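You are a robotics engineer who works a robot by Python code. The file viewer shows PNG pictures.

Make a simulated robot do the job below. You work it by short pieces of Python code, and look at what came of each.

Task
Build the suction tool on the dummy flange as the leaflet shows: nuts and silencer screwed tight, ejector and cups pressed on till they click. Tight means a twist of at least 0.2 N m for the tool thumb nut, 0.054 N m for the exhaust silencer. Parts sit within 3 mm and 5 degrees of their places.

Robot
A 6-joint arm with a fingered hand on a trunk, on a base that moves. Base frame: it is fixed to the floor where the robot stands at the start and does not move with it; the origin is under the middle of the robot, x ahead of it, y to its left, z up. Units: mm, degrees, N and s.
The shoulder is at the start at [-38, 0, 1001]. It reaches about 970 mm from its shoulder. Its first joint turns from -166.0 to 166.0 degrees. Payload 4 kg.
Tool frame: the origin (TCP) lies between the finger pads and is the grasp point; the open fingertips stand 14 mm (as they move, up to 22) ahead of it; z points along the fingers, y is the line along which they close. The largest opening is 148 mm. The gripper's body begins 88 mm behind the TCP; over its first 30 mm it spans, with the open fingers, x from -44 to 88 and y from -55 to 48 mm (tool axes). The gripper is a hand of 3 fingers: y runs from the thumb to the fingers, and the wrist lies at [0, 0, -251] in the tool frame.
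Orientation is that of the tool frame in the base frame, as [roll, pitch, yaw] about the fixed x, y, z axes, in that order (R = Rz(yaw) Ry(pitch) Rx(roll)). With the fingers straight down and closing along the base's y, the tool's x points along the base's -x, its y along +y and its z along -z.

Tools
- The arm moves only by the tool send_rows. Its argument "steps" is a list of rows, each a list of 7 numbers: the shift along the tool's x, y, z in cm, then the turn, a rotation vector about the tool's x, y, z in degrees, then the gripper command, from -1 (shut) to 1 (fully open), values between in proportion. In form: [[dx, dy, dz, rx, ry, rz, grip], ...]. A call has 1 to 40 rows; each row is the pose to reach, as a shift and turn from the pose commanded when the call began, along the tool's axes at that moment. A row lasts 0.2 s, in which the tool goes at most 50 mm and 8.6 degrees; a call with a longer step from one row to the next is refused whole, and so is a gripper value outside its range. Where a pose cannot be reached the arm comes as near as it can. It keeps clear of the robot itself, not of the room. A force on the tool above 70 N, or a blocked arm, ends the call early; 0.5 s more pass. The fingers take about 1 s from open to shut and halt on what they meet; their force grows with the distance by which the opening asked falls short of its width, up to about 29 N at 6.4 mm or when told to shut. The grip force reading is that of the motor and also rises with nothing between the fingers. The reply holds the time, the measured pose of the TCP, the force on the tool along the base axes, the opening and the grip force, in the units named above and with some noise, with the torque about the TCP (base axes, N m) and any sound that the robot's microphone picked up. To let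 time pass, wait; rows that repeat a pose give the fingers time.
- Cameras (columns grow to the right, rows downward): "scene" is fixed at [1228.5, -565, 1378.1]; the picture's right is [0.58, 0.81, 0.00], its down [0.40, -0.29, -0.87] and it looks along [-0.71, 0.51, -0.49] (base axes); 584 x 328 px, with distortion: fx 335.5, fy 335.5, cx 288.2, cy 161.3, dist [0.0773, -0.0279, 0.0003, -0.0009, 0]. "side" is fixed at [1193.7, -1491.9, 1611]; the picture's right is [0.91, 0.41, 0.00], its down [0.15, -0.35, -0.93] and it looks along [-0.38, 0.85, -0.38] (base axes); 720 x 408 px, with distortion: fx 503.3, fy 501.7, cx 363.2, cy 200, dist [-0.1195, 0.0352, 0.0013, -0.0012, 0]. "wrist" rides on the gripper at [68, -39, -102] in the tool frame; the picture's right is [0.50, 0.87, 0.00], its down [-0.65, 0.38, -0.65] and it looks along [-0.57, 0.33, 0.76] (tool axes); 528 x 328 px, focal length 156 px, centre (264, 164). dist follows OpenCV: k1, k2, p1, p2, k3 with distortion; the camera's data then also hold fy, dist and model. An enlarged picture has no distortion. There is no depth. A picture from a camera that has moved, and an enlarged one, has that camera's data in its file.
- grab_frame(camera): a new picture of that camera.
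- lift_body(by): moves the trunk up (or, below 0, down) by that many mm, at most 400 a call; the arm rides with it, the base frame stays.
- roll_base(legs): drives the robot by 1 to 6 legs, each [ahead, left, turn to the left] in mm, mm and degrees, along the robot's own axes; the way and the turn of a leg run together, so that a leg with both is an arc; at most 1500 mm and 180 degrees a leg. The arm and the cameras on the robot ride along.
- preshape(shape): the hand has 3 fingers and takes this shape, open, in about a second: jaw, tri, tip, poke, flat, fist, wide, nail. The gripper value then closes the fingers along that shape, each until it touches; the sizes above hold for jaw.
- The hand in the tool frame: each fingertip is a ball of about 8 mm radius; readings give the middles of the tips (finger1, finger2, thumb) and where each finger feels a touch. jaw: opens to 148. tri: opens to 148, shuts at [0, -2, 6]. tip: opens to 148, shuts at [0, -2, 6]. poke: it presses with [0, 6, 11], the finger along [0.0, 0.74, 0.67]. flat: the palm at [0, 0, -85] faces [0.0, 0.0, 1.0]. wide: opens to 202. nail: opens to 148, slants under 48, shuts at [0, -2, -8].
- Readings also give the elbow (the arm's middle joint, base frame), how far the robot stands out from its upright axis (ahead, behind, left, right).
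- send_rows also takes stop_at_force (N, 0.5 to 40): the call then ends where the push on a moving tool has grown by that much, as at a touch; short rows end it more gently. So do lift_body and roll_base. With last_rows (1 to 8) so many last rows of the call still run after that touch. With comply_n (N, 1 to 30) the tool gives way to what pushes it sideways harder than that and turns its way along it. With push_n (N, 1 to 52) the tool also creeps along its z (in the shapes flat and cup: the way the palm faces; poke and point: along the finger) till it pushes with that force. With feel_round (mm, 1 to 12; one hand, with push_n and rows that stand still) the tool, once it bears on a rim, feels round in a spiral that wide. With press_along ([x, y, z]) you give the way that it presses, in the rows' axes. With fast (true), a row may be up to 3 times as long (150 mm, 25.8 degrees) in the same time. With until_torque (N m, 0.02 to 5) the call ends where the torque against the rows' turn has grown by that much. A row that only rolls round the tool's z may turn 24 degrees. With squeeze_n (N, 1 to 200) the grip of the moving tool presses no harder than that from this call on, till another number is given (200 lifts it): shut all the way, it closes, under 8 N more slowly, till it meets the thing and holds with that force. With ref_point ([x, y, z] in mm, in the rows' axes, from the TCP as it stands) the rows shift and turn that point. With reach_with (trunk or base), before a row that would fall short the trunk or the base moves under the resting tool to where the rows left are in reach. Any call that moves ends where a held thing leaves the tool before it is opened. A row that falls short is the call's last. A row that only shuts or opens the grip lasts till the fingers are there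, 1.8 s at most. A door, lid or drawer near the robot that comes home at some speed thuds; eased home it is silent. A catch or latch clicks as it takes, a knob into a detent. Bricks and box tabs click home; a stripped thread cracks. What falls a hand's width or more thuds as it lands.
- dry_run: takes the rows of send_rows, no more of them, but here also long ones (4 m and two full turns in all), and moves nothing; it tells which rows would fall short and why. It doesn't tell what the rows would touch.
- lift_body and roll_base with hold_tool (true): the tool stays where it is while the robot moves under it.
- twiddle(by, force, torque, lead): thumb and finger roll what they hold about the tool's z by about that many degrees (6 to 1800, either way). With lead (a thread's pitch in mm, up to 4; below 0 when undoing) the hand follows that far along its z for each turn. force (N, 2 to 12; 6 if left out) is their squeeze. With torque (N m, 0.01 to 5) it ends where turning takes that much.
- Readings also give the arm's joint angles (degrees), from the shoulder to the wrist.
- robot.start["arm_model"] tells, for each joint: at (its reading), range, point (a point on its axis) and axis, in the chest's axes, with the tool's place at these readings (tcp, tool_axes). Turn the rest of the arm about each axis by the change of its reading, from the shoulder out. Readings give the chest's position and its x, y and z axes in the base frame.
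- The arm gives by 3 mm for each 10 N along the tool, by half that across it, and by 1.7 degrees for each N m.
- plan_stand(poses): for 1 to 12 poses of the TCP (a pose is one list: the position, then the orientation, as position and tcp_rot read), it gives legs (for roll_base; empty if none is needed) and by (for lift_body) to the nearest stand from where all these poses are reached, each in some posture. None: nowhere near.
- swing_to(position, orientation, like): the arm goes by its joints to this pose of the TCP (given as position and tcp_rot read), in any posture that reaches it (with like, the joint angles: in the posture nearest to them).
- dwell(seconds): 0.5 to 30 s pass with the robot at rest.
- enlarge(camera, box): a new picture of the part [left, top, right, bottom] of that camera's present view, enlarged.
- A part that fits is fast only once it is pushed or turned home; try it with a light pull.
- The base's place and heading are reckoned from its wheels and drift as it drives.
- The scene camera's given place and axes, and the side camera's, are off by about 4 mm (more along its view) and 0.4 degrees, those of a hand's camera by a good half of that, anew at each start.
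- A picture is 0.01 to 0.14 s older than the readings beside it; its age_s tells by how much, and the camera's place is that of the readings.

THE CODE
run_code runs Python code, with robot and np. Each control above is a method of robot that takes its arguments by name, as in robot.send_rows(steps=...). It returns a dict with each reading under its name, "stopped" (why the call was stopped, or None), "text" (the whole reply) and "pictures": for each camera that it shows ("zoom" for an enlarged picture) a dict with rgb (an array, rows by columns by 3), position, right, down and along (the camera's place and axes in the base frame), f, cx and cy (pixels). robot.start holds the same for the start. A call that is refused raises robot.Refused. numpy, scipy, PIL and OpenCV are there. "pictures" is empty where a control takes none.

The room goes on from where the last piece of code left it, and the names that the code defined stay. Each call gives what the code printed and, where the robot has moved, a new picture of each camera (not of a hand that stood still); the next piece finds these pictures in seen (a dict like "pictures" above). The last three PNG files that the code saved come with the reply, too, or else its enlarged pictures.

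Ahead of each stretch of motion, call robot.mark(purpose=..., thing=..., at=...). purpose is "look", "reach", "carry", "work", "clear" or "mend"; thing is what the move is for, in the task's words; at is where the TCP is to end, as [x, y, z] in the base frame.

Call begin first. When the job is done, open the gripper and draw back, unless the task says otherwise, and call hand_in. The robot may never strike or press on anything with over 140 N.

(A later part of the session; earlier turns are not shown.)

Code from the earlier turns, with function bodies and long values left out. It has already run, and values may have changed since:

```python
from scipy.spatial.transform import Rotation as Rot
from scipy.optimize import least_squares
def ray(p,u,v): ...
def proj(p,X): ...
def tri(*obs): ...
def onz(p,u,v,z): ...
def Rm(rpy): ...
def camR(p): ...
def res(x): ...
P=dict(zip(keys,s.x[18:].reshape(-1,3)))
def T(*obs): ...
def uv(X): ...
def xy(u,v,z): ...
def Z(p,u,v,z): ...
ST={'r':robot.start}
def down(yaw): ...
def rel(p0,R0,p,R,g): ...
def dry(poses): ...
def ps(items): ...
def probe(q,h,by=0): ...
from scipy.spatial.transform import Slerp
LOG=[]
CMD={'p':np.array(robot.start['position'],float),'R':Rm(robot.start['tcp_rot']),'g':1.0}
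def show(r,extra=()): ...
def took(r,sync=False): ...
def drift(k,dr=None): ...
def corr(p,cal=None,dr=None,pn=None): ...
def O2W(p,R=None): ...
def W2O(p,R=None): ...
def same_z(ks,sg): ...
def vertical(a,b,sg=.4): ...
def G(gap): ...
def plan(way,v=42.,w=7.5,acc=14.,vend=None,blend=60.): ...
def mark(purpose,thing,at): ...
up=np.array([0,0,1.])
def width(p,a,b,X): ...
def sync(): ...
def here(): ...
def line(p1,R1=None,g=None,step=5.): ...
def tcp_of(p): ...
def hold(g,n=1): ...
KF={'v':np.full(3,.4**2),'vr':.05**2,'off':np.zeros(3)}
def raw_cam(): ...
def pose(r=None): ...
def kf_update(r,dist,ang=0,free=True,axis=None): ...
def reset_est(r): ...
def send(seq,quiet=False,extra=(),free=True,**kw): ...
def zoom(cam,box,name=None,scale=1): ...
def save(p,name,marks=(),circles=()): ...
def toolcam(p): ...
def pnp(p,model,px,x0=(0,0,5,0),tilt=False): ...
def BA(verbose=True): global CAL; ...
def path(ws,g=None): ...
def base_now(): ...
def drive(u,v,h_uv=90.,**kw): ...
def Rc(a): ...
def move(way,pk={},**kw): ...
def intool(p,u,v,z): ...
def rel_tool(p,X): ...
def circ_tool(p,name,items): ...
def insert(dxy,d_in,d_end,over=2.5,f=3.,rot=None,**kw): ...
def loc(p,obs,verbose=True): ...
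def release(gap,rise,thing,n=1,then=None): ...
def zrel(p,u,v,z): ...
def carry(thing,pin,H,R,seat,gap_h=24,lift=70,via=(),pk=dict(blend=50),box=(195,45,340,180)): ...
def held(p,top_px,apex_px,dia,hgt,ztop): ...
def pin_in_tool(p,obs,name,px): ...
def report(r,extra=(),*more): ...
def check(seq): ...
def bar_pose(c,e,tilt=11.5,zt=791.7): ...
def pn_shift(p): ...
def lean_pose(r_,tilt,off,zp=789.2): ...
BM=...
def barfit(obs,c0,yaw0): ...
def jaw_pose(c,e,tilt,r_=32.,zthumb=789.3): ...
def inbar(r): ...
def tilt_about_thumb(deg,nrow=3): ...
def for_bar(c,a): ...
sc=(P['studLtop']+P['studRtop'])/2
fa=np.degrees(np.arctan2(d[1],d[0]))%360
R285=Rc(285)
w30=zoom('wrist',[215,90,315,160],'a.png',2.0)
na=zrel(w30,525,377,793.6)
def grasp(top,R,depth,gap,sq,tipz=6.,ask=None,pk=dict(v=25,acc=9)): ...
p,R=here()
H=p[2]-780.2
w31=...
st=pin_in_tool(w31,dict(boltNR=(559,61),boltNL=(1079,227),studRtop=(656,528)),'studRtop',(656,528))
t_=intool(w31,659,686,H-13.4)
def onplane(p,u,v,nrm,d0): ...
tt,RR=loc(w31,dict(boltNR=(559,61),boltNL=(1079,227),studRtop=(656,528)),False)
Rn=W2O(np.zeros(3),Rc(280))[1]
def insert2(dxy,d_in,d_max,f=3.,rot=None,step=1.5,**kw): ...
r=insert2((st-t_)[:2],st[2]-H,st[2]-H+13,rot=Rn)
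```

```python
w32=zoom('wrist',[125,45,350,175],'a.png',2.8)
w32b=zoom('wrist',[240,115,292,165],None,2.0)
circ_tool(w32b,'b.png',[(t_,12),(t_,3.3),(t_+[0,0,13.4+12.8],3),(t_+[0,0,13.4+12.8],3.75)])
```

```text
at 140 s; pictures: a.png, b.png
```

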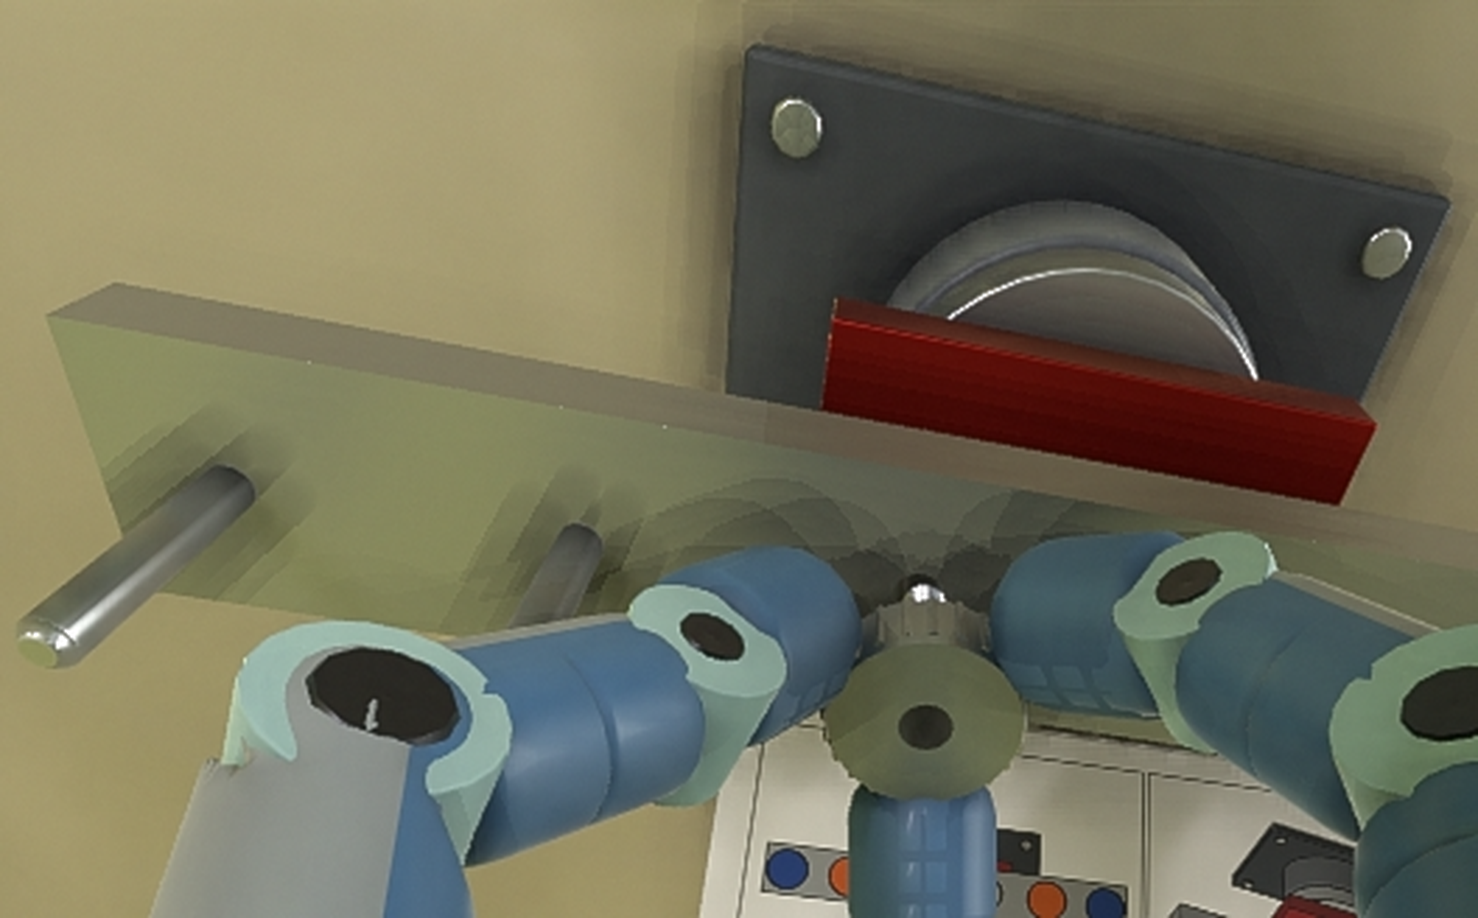

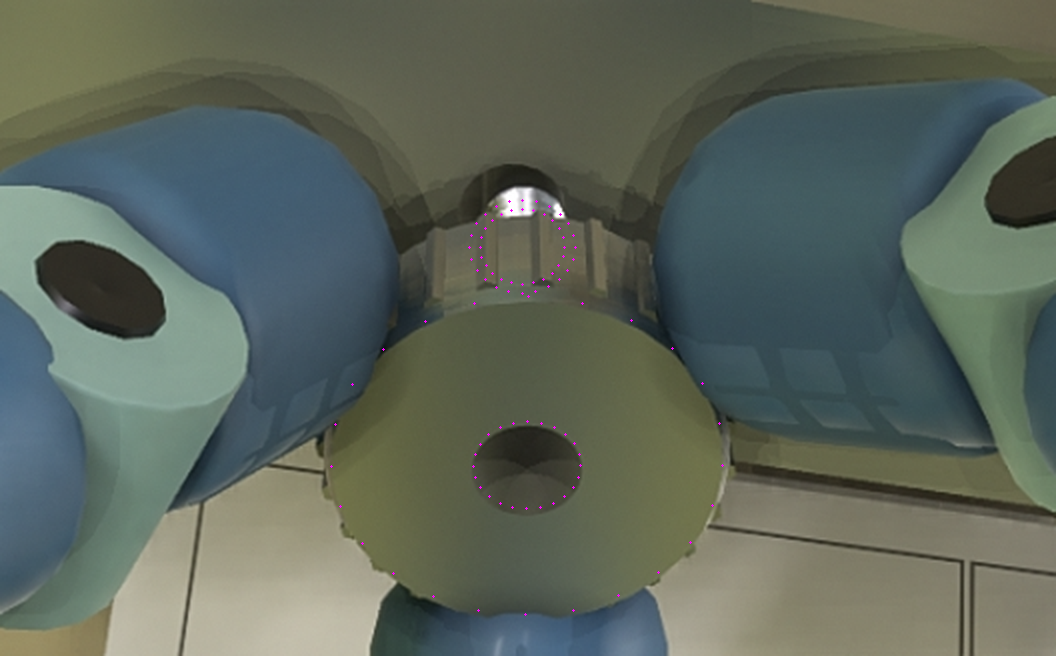

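```python
tt,RR=loc(w32,dict(boltNR=(797,127),boltNL=(1387,252)))
print(RR.T@(P['studRtop']-tt), 'tcp',uv(tt))
for z in (870.5,872,873.5): print(z,'stud base',intool(w32b,521,227,tt[2]-z),'corner',uv(tt+RR@intool(w32,48,317,tt[2]-z)),uv(tt+RR@intool(w32,115,283,tt[2]-z+13.5)))
t31,R31=loc(w31,dict(boltNR=(559,61),boltNL=(1079,227),studRtop=(656,528)),False)
for z in (870.5,872,873.5): print(z,uv(t31+R31@intool(w31,656,491,t31[2]-z)))
print(uv(P['studRtop']),uv(P['studRbot']),uv(P['boltNR']),uv(P['boltNL']))
```

```text
loc: true-est [0.23 0.74 0.82] rot [-0. -0.  0.] res 0.0
[ 2.19 -1.04 15.79] tcp [ 83.07 286.94 901.64]
870.5 stud base [-0.16  0.25 31.14] corner [192.51 266.85 870.34] [192.28 266.43 856.84]
872 stud base [ 0.57 -0.2  29.64] corner [191.42 266.24 871.84] [191.3  265.88 858.34]
873.5 stud base [ 1.3  -0.64 28.14] corner [190.34 265.63 873.34] [190.31 265.33 859.84]
870.5 [ 82.71 285.97 870.5 ]
872 [ 82.92 285.26 872.  ]
873.5 [ 83.13 284.56 873.5 ]
[ 83.28 284.56 885.85] [ 83.05 284.65 826.45] [112.09 244.2  789.45] [  1.96 244.74 789.33]
at 140 s; pictures: none, as the robot has not moved
```

```python
def nudge(dxy,dmax,f=3.,lift=.8,step=1.5):
    p0,R=CMD['p'].copy(),CMD['R']; s=R@np.array([dxy[0],dxy[1],0.]); s[2]=0; g=CMD['g']
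    seq=[(p0+up*lift+s*.6,R,g),(p0+up*lift+s,R,g)]+[(p0+s-up*d,R,g) for d in np.arange(0.3,dmax+.01,step)]
    r=robot.send_rows(steps=[[float(x) for x in rel(p0,R,*q)] for q in seq],stop_at_force=f); took(r)
    CMD['p']=seq[-1][0].copy(); e=kf_update(r,5,0,True,up if r['stopped'] else None); report(r,('fingertips',),'inn',*e)
    print('    went down',round(p0[2]-pose()[0][2],1)); return r
r=nudge((1.65,-.95),12,f=3)
w33=zoom('wrist',[125,45,350,175],'a.png',2.8)
```

```text
t=142.4 uv=[ 83.38 284.1  892.98] rpy=[ 179.87    0.07 -144.63] F=[0.8, -0.5, 1.5] M=[0.0, -0.01, 0.02] gap=20.5 ff=7.6 inn [-1.16 -0.14  2.95] [0.07 0.08 0.02]
    STOP stopped in row 10: the force on the tool changed by as much as was asked; the commanded po
    fingertips : [[16.6, 9.4, 5.6], [-16.0, 7.6, 6.7], [-0.3, -17.7, 5.3]]
    touch : [[10.7, 6.1, 6.1], [-11.2, 6.6, 5.8], [0.9, -12.4, 5.7]]
    went down 7.8
at 142 s; pictures: scene, wrist, side, a.png
```

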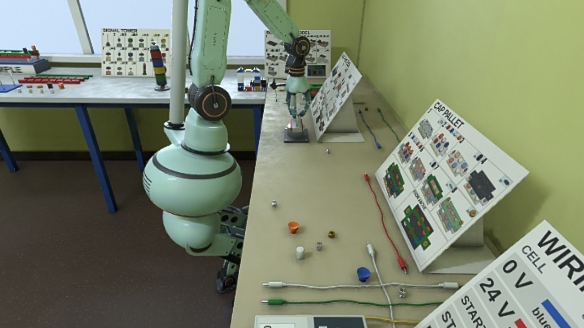

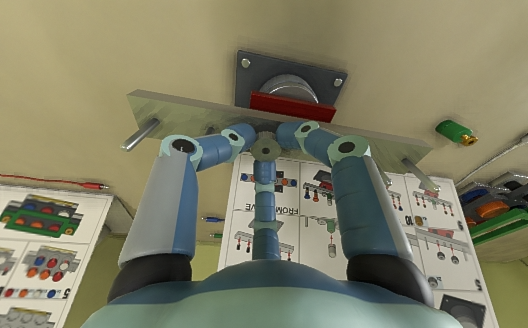

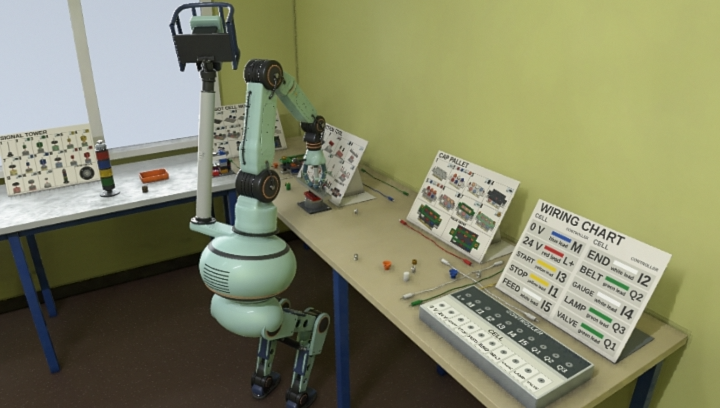

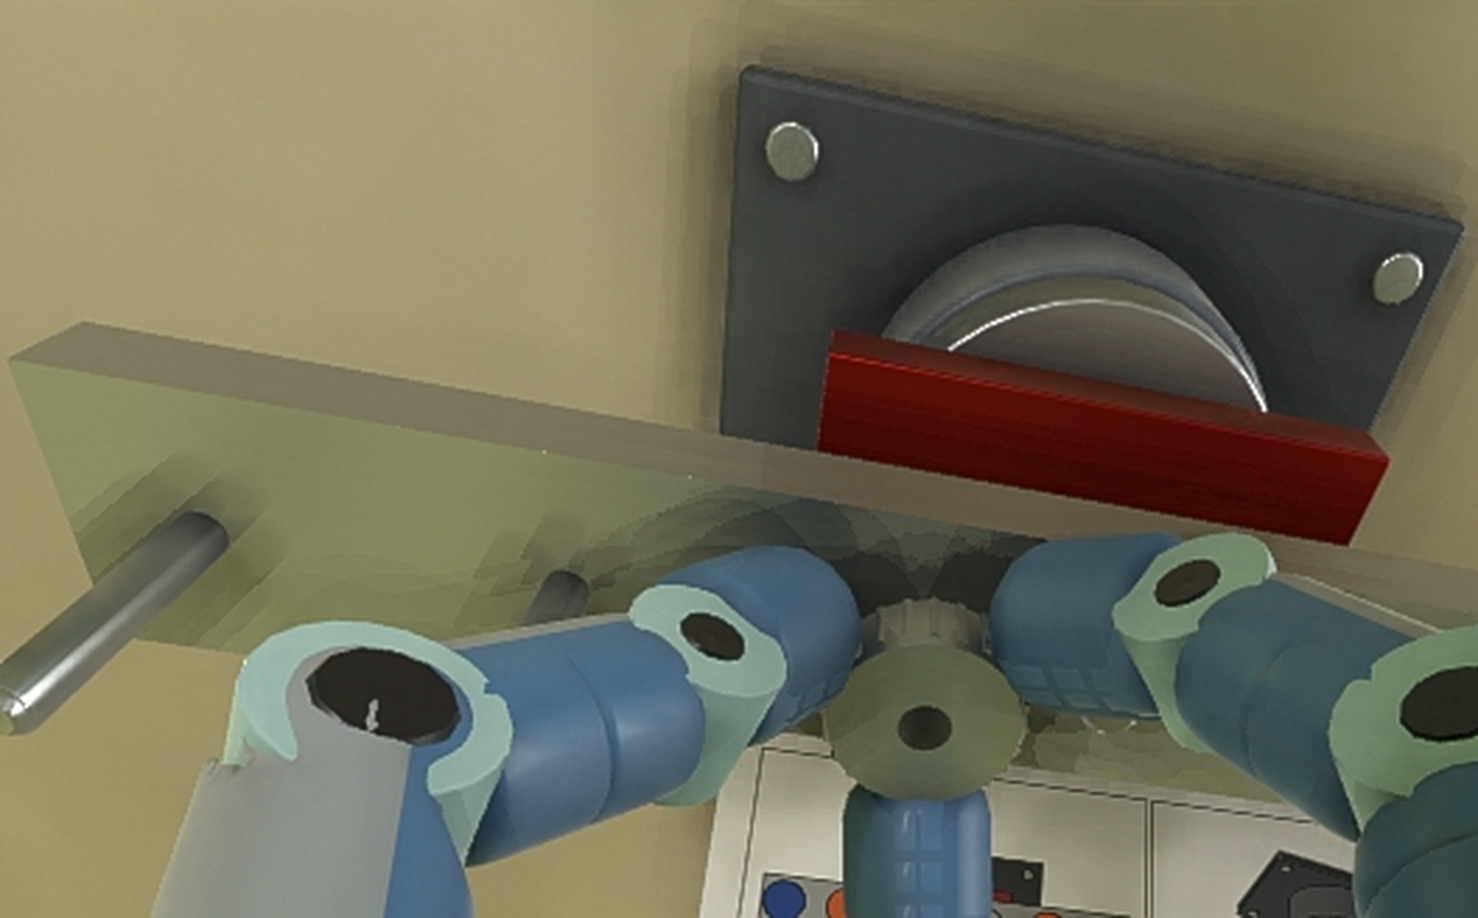

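```python
tt,RR=loc(w33,dict(boltNR=(792,151),boltNL=(1399,278)))
print(RR.T@(P['studRtop']-tt),'tcp',uv(tt),'nut',intool(w33,924,728,H-13.4), np.degrees(np.arccos(-RR[2,2])))
ZB=873.4
AX=dict(p=CMD['p'].copy(),dz=CMD['p'][2]-tt[2],R=CMD['R'].copy())
off=(P['studRtop']-tt); off[2]=0; print('off',uv(off))
def Rz_tool(R,deg): return R@Rot.from_euler('z',deg,degrees=True).as_matrix()
def at_level(h): return np.r_[AX['p'][:2],ZB+h+6+AX['dz']]
def roll_rows(p,R,deg,g,step=23.5):
    n=int(np.ceil(abs(deg)/step)); fr=np.r_[.5,np.ones(max(n-1,0)),.5] if n>2 else np.ones(n); fr=np.cumsum(fr)/fr.sum()
    return [(p,Rz_tool(R,deg*f),g) for f in fr]
print(ST['r']['joint angles'],ST['r'].get("joints allow a turn about the tool's z of"))
```

```text
loc: true-est [ 0.22  0.56 -0.26] rot [-0.  0. -0.] res 0.0
[ 0.12 -0.09  6.87] tcp [ 83.24 284.69 892.72] nut [-0.34  0.07  1.69] 0.14974420467689686
off [ 0.03 -0.13  0.  ]
[0.9, -6.2, 0.0, 131.8, 0.2, 42.8, -42.4] [210.0, -130.0]
at 142 s; pictures: none, as the robot has not moved
```

```python
def raw(seq,show_=True,**kw):
    r=robot.send_rows(steps=[[float(x) for x in rel(CMD['p'],CMD['R'],*q)] for q in seq],**kw); took(r)
    CMD['p'],CMD['R'],CMD['g']=seq[-1][0].copy(),seq[-1][1].copy(),seq[-1][2]; KF['off']=np.zeros(3)
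    if r['stopped']:
        Rm_=Rot.from_matrix([pose(r)[1],raw_cam()[1]]).mean().as_matrix()
        rv=Rot.from_matrix(CMD['R'].T@Rm_); yaw=np.degrees(np.arctan2(rv.as_matrix()[1,0],rv.as_matrix()[0,0])); CMD['R']=Rz_tool(CMD['R'],yaw)
    if show_: print(f"t={r['time_s']} z={r['position'][2]} j6={r['joint angles'][6]} F={r['ft_force']} M={r['moment']} gap={r['finger_gap']} ff={r['finger_force']}",r['stopped'] or '',{k:r[k] for k in r if k in('touch','sound','sounds','heard','mean force')}); 
    if show_ and any(w in r['text'] for w in('click','crack','thud','sound')): print(r['text'])
    return r
mark('work','thumb nut',O2W(at_level(11)))
R=CMD['R'].copy(); p0=CMD['p'].copy()
r=raw([(p0,R,G(27)),(at_level(17),R,G(27)),(at_level(17),R,-1.),(at_level(17),R,-1.)],squeeze_n=4)
r=raw(roll_rows(at_level(17),CMD['R'],203,-1.),until_torque=0.1)
w34=zoom('wrist',[240,115,292,165],'a.png',1.6)
d34=zoom('side',[295,170,340,205],'b.png',1.4)
```

```text
t=144.2 z=896.8 j6=-42.4 F=[0.0, 0.5, 0.7] M=[-0.02, -0.01, -0.01] gap=22.4 ff=3.8  {'mean force': [0.16, 0.02, -0.03], 'touch': [[11.1, 6.0, 4.8], [-10.8, 6.1, 6.7], [1.2, -11.9, 6.2]]}
t=146.0 z=896.8 j6=62.3 F=[0.7, 0.8, 0.4] M=[0.02, -0.03, -0.03] gap=21.8 ff=3.9 stopped in row 7: the torque grew by the amount asked; the commanded pose is now the measured one {'touch': [[9.8, 6.4, 5.6], [-11.3, 4.7, 6.0], [-0.1, -12.9, 5.7]]}
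at 146 s; pictures: scene, wrist, side, a.png, b.png
```

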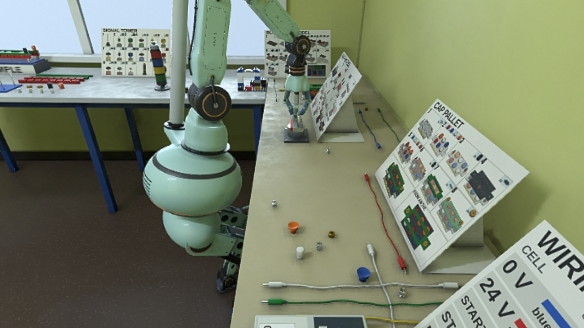

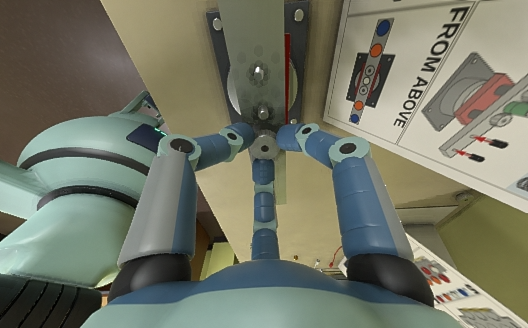

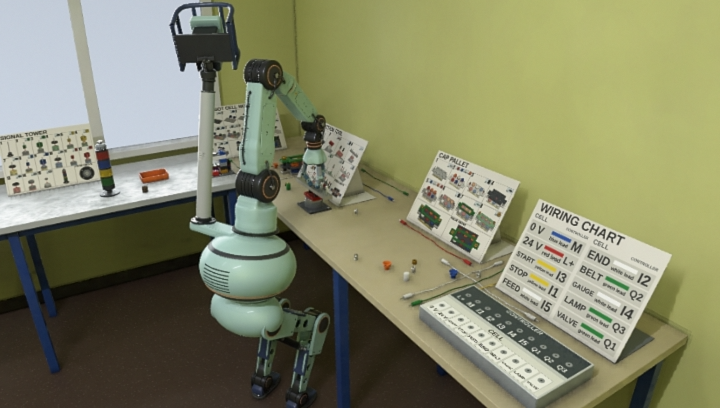

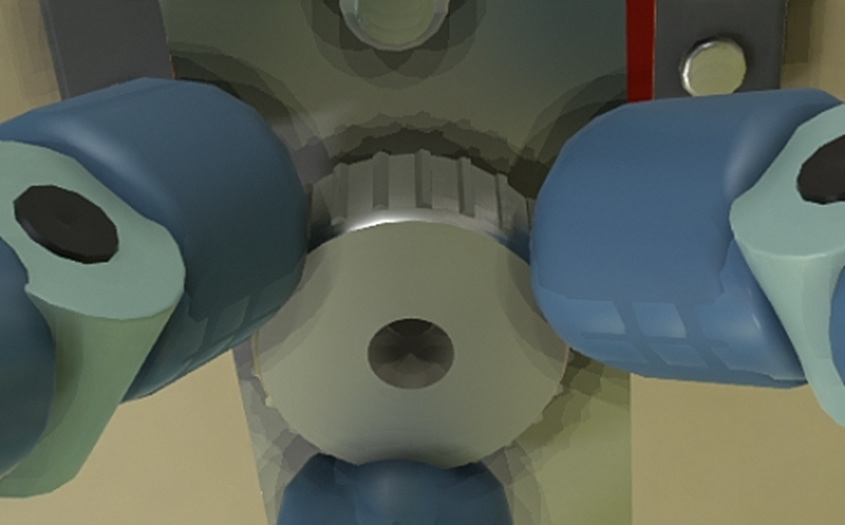

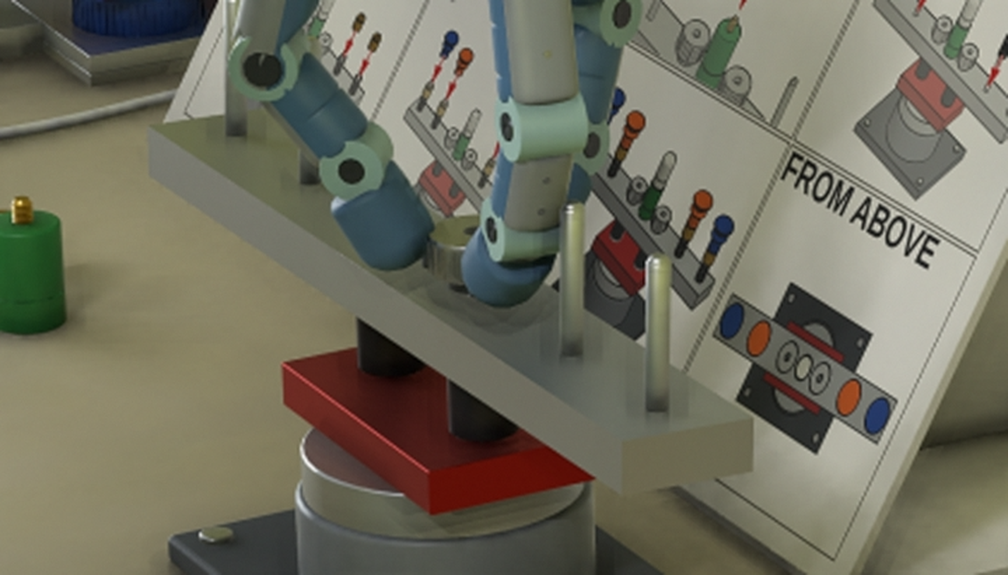

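```python
print(r['text'])
KF['v']=KF['v']+.3; print(kf_update(r,0))
a=zoom('side',[308,180,334,198],'a.png',1.6)
w35=zoom('wrist',[200,0,330,230],'b.png',3.0)
```

```text
time_s: 146.0
position: [225.2, 191.3, 896.8]
tcp_rot: [179.9, -0.2, 110.8]
ft_force: [0.7, 0.8, 0.4]
moment: [0.02, -0.03, -0.03]
finger_gap: 21.8
finger_force: 3.9
shape: tip
fingertips: [[14.8, 10.2, 4.5], [-16.9, 8.1, 6.4], [0.1, -19.7, 5.6]]
touch: [[9.8, 6.4, 5.6], [-11.3, 4.7, 6.0], [-0.1, -12.9, 5.7]]
joint angles: [1.0, -6.3, 0.0, 131.3, 0.3, 43.5, 62.3]
elbow: [195.0, -76.4, 1368.5]
joints allow a turn about the tool's z of: [110.0, -230.0]
trunk travel left (down, up): [-150.0, 167.0]
robot x, y, heading: [193.0, -105.4, 84.7]
stands out: [367.0, 316.0, 392.0, 260.0]
chest position: [183.2, -171.5, 1006.5]
chest axes: [[0.0963, 0.9758, -0.1961], [-0.9952, 0.0982, 0.0], [0.0192, 0.1951, 0.9806]]
stops so far: 1
stopped in row 7: the torque grew by the amount asked; the commanded pose is now the measured one
(array([-0.26,  1.02, -0.32]), array([ 0.15,  0.02, -0.  ]))
at 146 s; pictures: a.png, b.png
```

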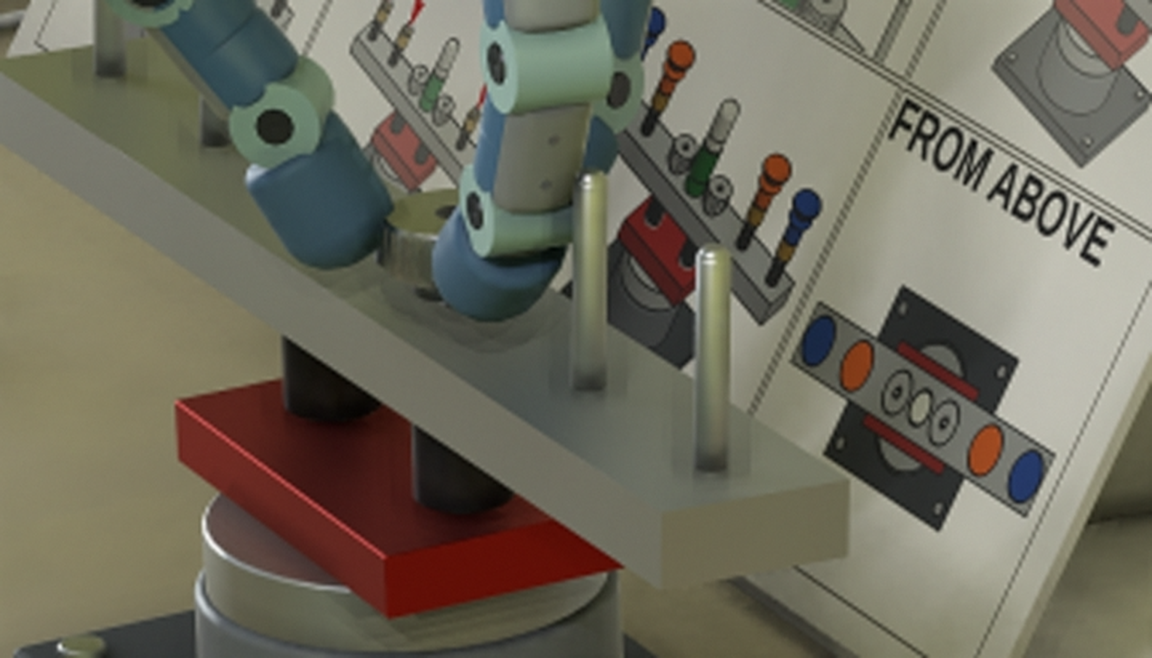

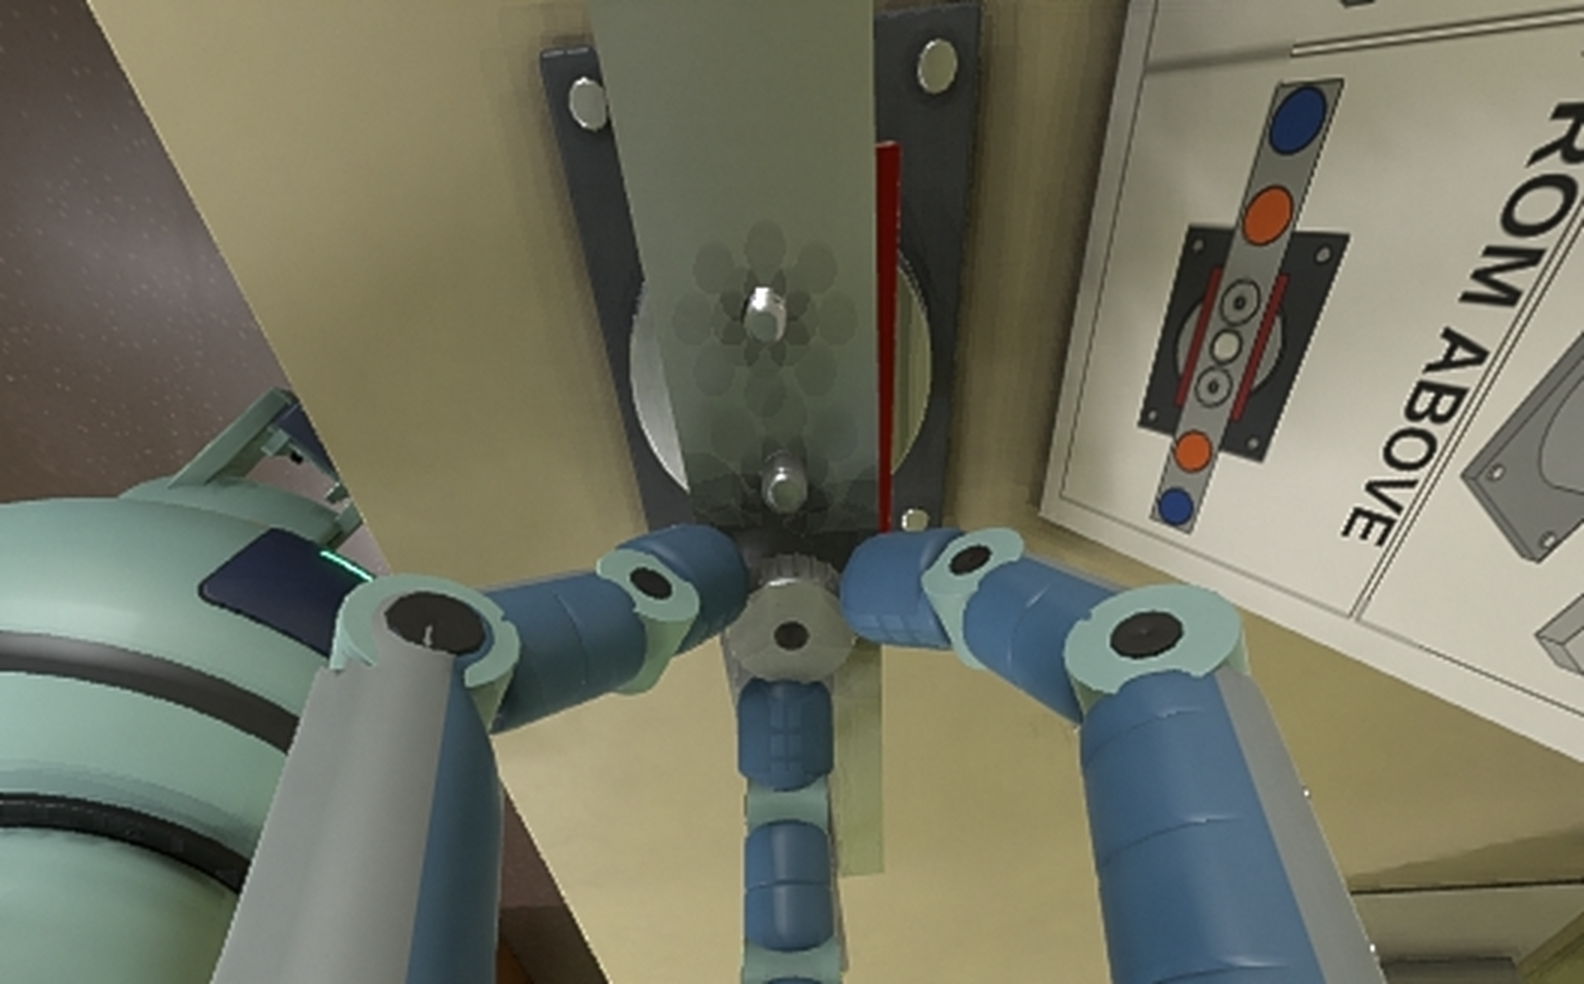

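```python
def axis_z(p,tt,RR,px,X):
    o,d=ray(toolcam(p),*px); o=tt+RR@o; d=RR@d
    s=(X[:2]-o[:2])@d[:2]/(d[:2]@d[:2]); Y=o+s*d; return Y[2],np.linalg.norm(Y[:2]-X[:2])
t35,R35=loc(w35,dict(boltNL=(588,104),boltFL=(937,66),boltFR=(915,520),studLtop=(764,322)))
print('stud in tool',R35.T@(P['studRtop']-t35),'tcp z',t35[2])
print('nut top before',axis_z(w33,tt,RR,(924,728),P['studRtop']),'now',axis_z(w34,t35,R35,(411,353),P['studRtop']))
r=raw(roll_rows(CMD['p'].copy(),CMD['R'],100,-1.),until_torque=0.1)
print(r['fingertips'])
w36=zoom('wrist',[200,0,330,230],'b.png',2.6)
```

```text
loc: true-est [0.71 0.52 0.65] rot [ 0.05 -0.02 -0.01] res 0.5
stud in tool [-0.46 -0.59 11.28] tcp z 897.1329508102555
nut top before (np.float64(891.6557010927022), np.float64(0.11120032133422124)) now (np.float64(892.7929265205514), np.float64(0.14345912715701264))
t=147.6 z=896.6 j6=162.2 F=[0.2, -4.5, 0.3] M=[-0.05, 0.0, 0.07] gap=22.4 ff=4.0  {'touch': [[10.0, 6.4, 5.3], [-12.0, 5.9, 5.7], [-1.8, -11.5, 5.8]]}
[[16.0, 8.5, 4.8], [-16.5, 9.1, 5.4], [0.4, -18.3, 4.9]]
at 148 s; pictures: scene, wrist, side, b.png
```

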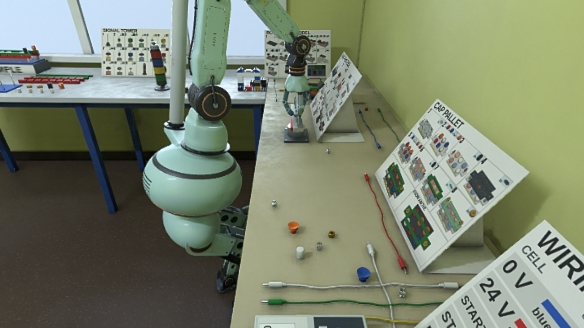

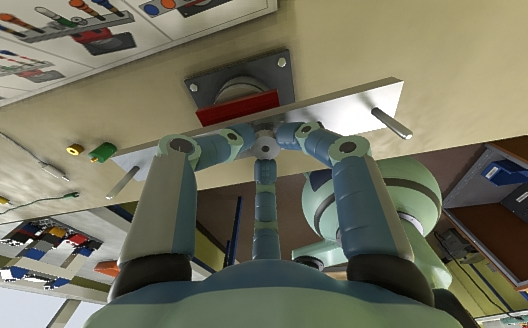

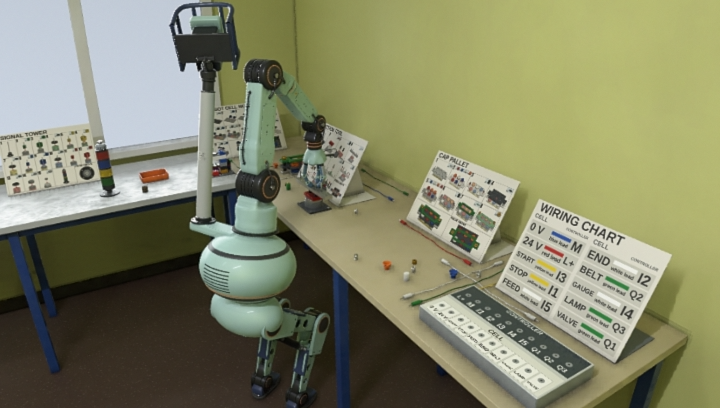

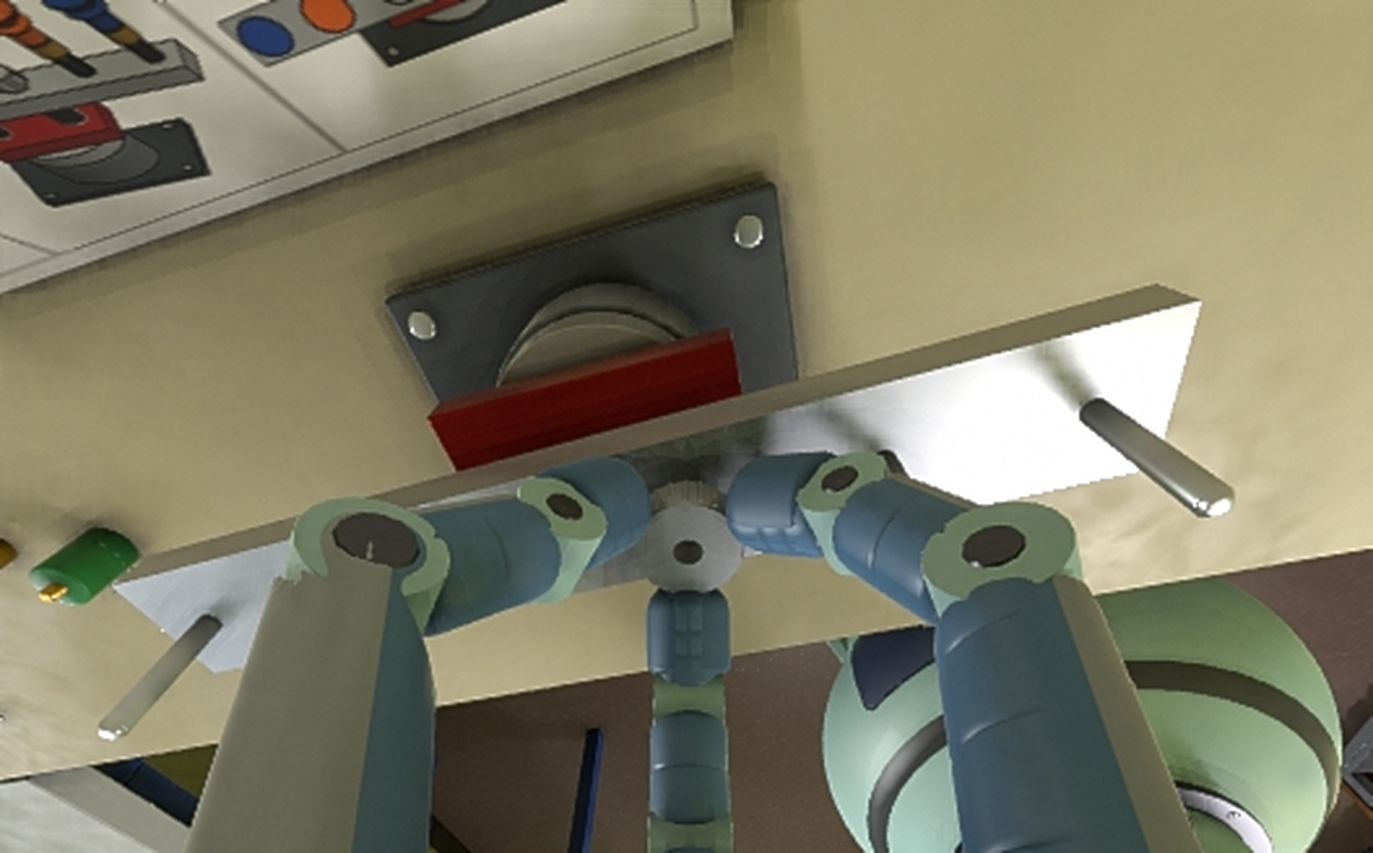

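```python
t36,R36=loc(w36,dict(boltFL=(422,324),boltFR=(748,231)))
print('tcp-stud',uv(t36-P['studRtop']),uv(t35-P['studRtop']),uv(tt-P['studRtop']))
for l in LOG[-4:]: print(uv(O2W(np.array(l['position']))-P['studRtop']),l['tcp_rot'],l['joint angles'])
print(uv(O2W(raw_cam()[0])-P['studRtop']),uv(O2W(CMD['p'])-P['studRtop']))
w36b=zoom('wrist',[240,115,292,165],'a.png',1.6)
s36=zoom('scene',[280,100,315,126],'b.png',1.6)
```

```text
loc: true-est [ 0.27 -0.24  0.47] rot [-0.    0.05 -0.08] res 1.7
tcp-stud [ 0.07 -0.15 11.11] [-0.    0.72 11.29] [-0.03  0.13  6.87]
[-0.41 -0.54  7.45] [179.8, 0.1, -144.3] [0.9, -6.2, 0.0, 131.8, 0.2, 42.8, -42.4]
[-0.72 -0.63 10.95] [179.8, 0.1, -144.3] [0.9, -6.5, 0.0, 131.6, 0.2, 43.3, -42.4]
[-0.17 -0.01 10.95] [179.9, -0.2, 110.8] [1.0, -6.3, 0.0, 131.3, 0.3, 43.5, 62.3]
[ 0.52 -0.14 10.75] [-179.4, 0.0, 10.6] [1.2, -6.5, 0.0, 131.6, 0.6, 43.1, 162.2]
[-0.05  0.01 10.06] [-0.29 -0.11 10.64]
at 148 s; pictures: a.png, b.png
```

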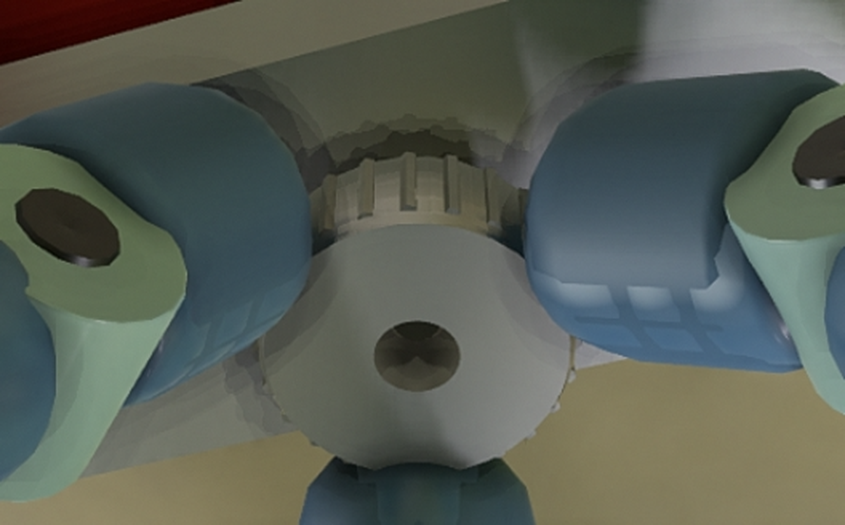

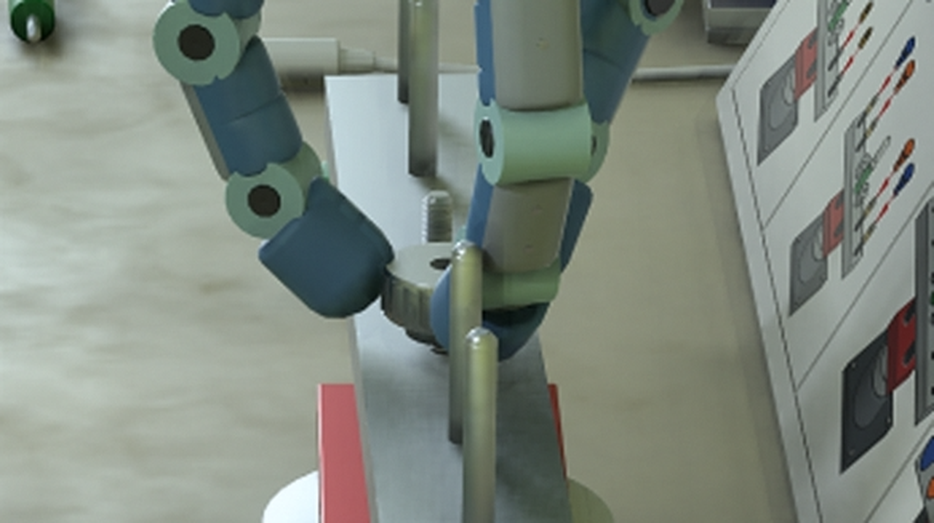

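```python
def vert(R):
    return down(np.degrees(np.arctan2(R[1,0],R[0,0])))
def backswing(level,lift=2.5,j6=-160,gap=27,sq=4,close=True):
    p0,R=CMD['p'].copy(),CMD['R'].copy(); Rv=vert(R); up_=at_level(level+lift)
    seq=[(p0,R,G(gap)),(up_,Rv,G(gap))]+roll_rows(up_,Rv,j6-ST['r']['joint angles'][6],G(gap)); Re=seq[-1][1]
    seq+=[(at_level(level),Re,G(gap))]
    if close: seq+=[(at_level(level),Re,-1.)]*2
    return raw(seq,squeeze_n=sq)
def meas(r):
    return (raw_cam()[0]+pose(r)[0])/2,Rot.from_matrix([pose(r)[1],raw_cam()[1]]).mean().as_matrix()
r=backswing(19.5,close=False)
m,Rm_=meas(r); print(m-CMD['p'],np.degrees(Rot.from_matrix(Rm_@CMD['R'].T).as_rotvec()))
w37=zoom('wrist',[200,0,330,230],'a.png',2.6)
s37=zoom('scene',[280,100,315,126],'b.png',1.6)
```

```text
t=151.7 z=900.5 j6=-160.4 F=[0.4, 0.3, 0.0] M=[0.01, 0.01, 0.0] gap=26.2 ff=0.1  {}
[0.18 1.18 0.64] [0.18 0.04 0.18]
at 152 s; pictures: scene, wrist, side, a.png, b.png
```

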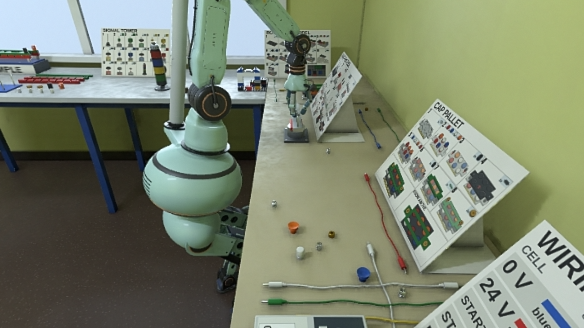

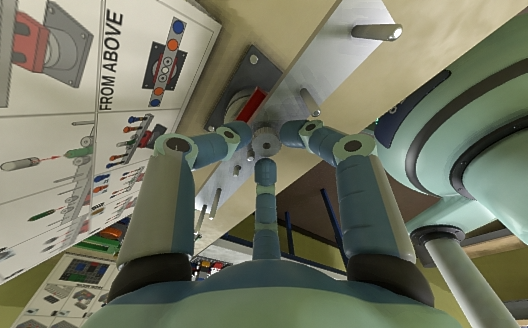

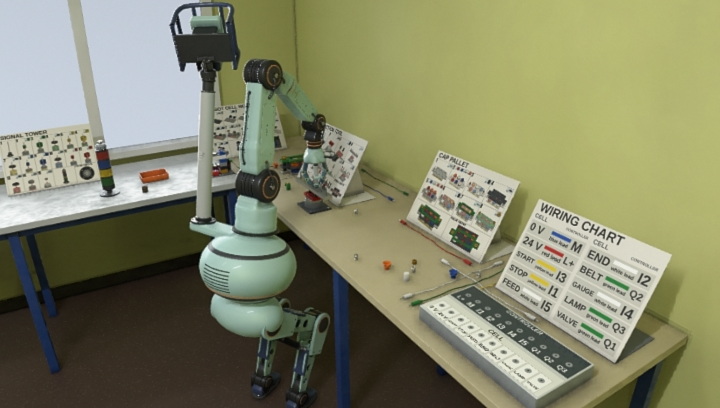

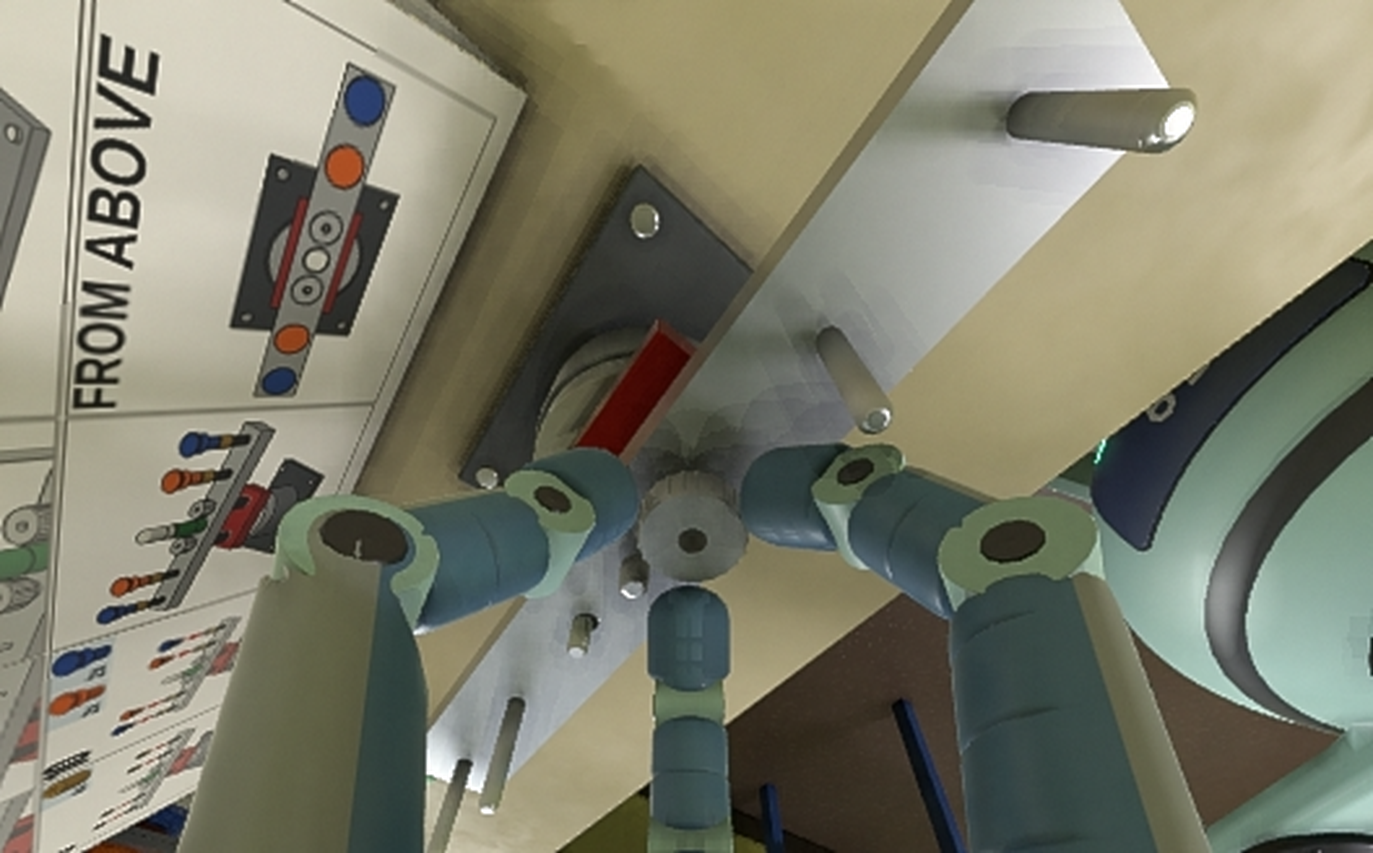

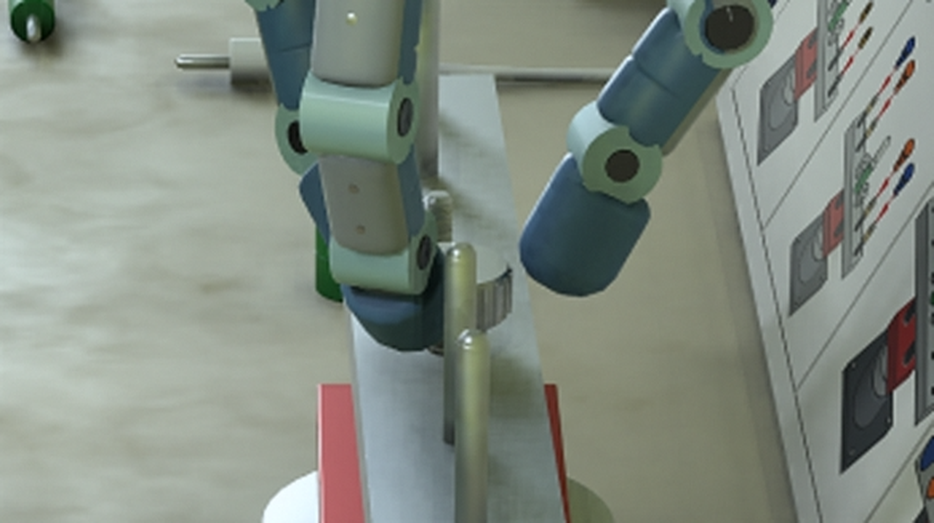

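```python
t37,R37=loc(w37,dict(boltFR=(646,220),boltFL=(487,477),studLtop=(576,652)))
print('tcp-stud',uv(t37-P['studRtop']))
def asworld(p,tt,RR):
    q=dict(p); t=toolcam(p); q['position']=tt+RR@t['position']; q['right'],q['down'],q['along']=(RR@camR(t)).T; return q
def barfit2(obs):
    def f(x):
        R=Rot.from_euler('z',x[3],degrees=True).as_matrix()
        return np.concatenate([(proj(q,x[:3]+R@BM[k])-c) for q,o in obs for k,c in o.items()])
    s=least_squares(f,np.r_[sc[:2],873.4,145.1]); print('bar centre-studs',uv(s.x[:3]-sc)[:2],'z',s.x[2].round(2),'yaw vs studs',(s.x[3]+34.6-fa).round(2),'rms',np.sqrt(np.mean(s.fun**2)).round(2))
    return s.x
barfit2([(asworld(w37,t37,R37),dict(s1=(1182,118),s2=(877,421),s3=(487,810),nip=(631,590),s1b=(1022,115),s3b=(517,705)))])
barfit2([(asworld(w36,t36,R36),dict(s1=(1219,508),s4=(107,735),cmR=(1201,302),cpR=(114,582),s1b=(1091,409),s4b=(212,622)))])
barfit2([(asworld(w33,tt,RR),dict(cmL=(9,360),s1b=(206,528),s2b=(566,588)))])
print(axis_z(w37,t37,R37,(691,540),P['studRtop']),axis_z(w36b,t36,R36,(417,356),P['studRtop']))
```

```text
loc: true-est [-0.4   1.27  0.2 ] rot [-0.   -0.01 -0.08] res 1.1
tcp-stud [-0.95  0.36 13.52]
bar centre-studs [ 0.93 -0.05] z 875.87 yaw vs studs 0.98 rms 2.09
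bar centre-studs [0.95 0.14] z 875.72 yaw vs studs 0.81 rms 2.75
bar centre-studs [ 1.87 -0.29] z 872.81 yaw vs studs -0.17 rms 1.42
(np.float64(891.2950140000215), np.float64(0.48569316214074953)) (np.float64(893.3002850278319), np.float64(0.025848607665594932))
at 152 s; pictures: none, as the robot has not moved
```

```python
print(AX, ZB, CMD)
print(here())
```

```text
{'p': array([225.17, 190.77, 892.98]), 'dz': np.float64(0.2591882162607817), 'R': array([[-0.81, -0.58, -0.  ],
       [-0.58,  0.81,  0.  ],
       [-0.  ,  0.  , -1.  ]])} 873.4 {'p': array([225.17, 190.77, 899.16]), 'R': array([[ 0.89, -0.45,  0.  ],
       [-0.45, -0.89, -0.  ],
       [ 0.  ,  0.  , -1.  ]]), 'g': -0.6351351351351351}
(array([229.96, 186.5 , 899.16]), array([[ 0.89, -0.46,  0.  ],
       [-0.46, -0.89, -0.  ],
       [ 0.  ,  0.  , -1.  ]]))
at 152 s; pictures: none, as the robot has not moved
```

```python
pw=zoom('wrist',(150,20,380,230),'a.png',2.4)
print(BM); print({k:np.round(uv(v),1) for k,v in P.items()})
r=robot.grab_frame(camera='scene'); p=r['pictures']['scene']
from PIL import Image
Image.fromarray(p['rgb']).resize((1168,656)).save('b.png')
```

```text
{'hp': (26, 0, 0), 'hm': (-26, 0, 0), 'nip': (0, 0, 8.2), 's3': (71.5, 0, 38.1), 's4': (115.3, 0, 38.1), 's2': (-71.5, 0, 38.1), 's1': (-115.3, 0, 38.1), 's3b': (71.5, 0, 0), 's4b': (115.3, 0, 0), 's2b': (-71.5, 0, 0), 's1b': (-115.3, 0, 0), 'cpL': (131.2, 18, 0), 'cpR': (131.2, -18, 0), 'cmL': (-131.2, 18, 0), 'cmR': (-131.2, -18, 0)}
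{'ph1': array([560.6, 377. , 790.6]), 'ph2': array([593.4, 417.2, 790.7]), 'collarA': array([666.7, 354.8, 791.1]), 'spacerA': array([751.8, 317. , 801.2]), 'orangeA': array([648.2, 256.9, 801.2]), 'blueA': array([804.4, 404.7, 801.2]), 'sil': array([737.2, 270.7, 803.4]), 'nutA': array([323.2, 337.7, 793.6]), 'barh1': array([254.2, 567.3, 793.6]), 'barh2': array([259.8, 618.7, 793.5]), 'nip': array([257.4, 592.2, 801.9]), 'st1top': array([243.9, 477.8, 831.9]), 'st2top': array([249.2, 521.3, 831.8]), 'st1bot': array([244.7, 478.6, 793.8]), 'st2bot': array([249.2, 522.2, 793.8]), 'studLtop': array([ 31.3, 284.8, 885.8]), 'studRtop': array([ 83.3, 284.6, 885.8]), 'studRbot': array([ 83.1, 284.7, 826.4]), 'studLbot': array([ 31.3, 284.8, 826.1]), 'ejtop': array([-187.5,  274.6,  816.6]), 'nutB': array([327.1, 704.9, 793.7]), 'boltFR': array([112.6, 324.3, 789.3]), 'boltNR': array([112.1, 244.2, 789.4]), 'boltNL': array([  2. , 244.7, 789.3]), 'collarB': array([-241.6,  287.6,  791.2]), 'collarC': array([-607.2,  246.2,  791.2]), 'palnut': array([-415.4,  355.3,  864.6]), 'spring2': array([710.2, 318.3, 796.5]), 'pc1': array([568.8, 347.4, 790.5]), 'pc2': array([530.2, 378.6, 790.6]), 'pc3': array([585.2, 446.8, 790.5]), 'pc4': array([623.7, 415.4, 790.6]), 'qh1': array([584. , 454. , 790.4]), 'qh2': array([531.9, 453.7, 790.3]), 'qc1': array([601.7, 429.6, 790.3]), 'qc2': array([601.4, 478.7, 790.3]), 'qc3': array([513.9, 478.2, 790.1]), 'qc4': array([514.6, 428.8, 790.3]), 'spacerB': array([-375.5,  621.8,  801.2]), 'collarD': array([-239.1,  641.8,  791.1]), 'boltFL': array([  2.4, 324.9, 789.2]), 'spring3': array([845.5, 476.6, 796.5]), 'st3top': array([264.7, 664.4, 831.7]), 'st3bot': array([264.8, 664.5, 793.8]), 'st4top': array([269.1, 708.1, 832. ]), 'st4bot': array([269.2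, 707.8, 793.7])}
at 152 s; pictures: a.png, b.png
```

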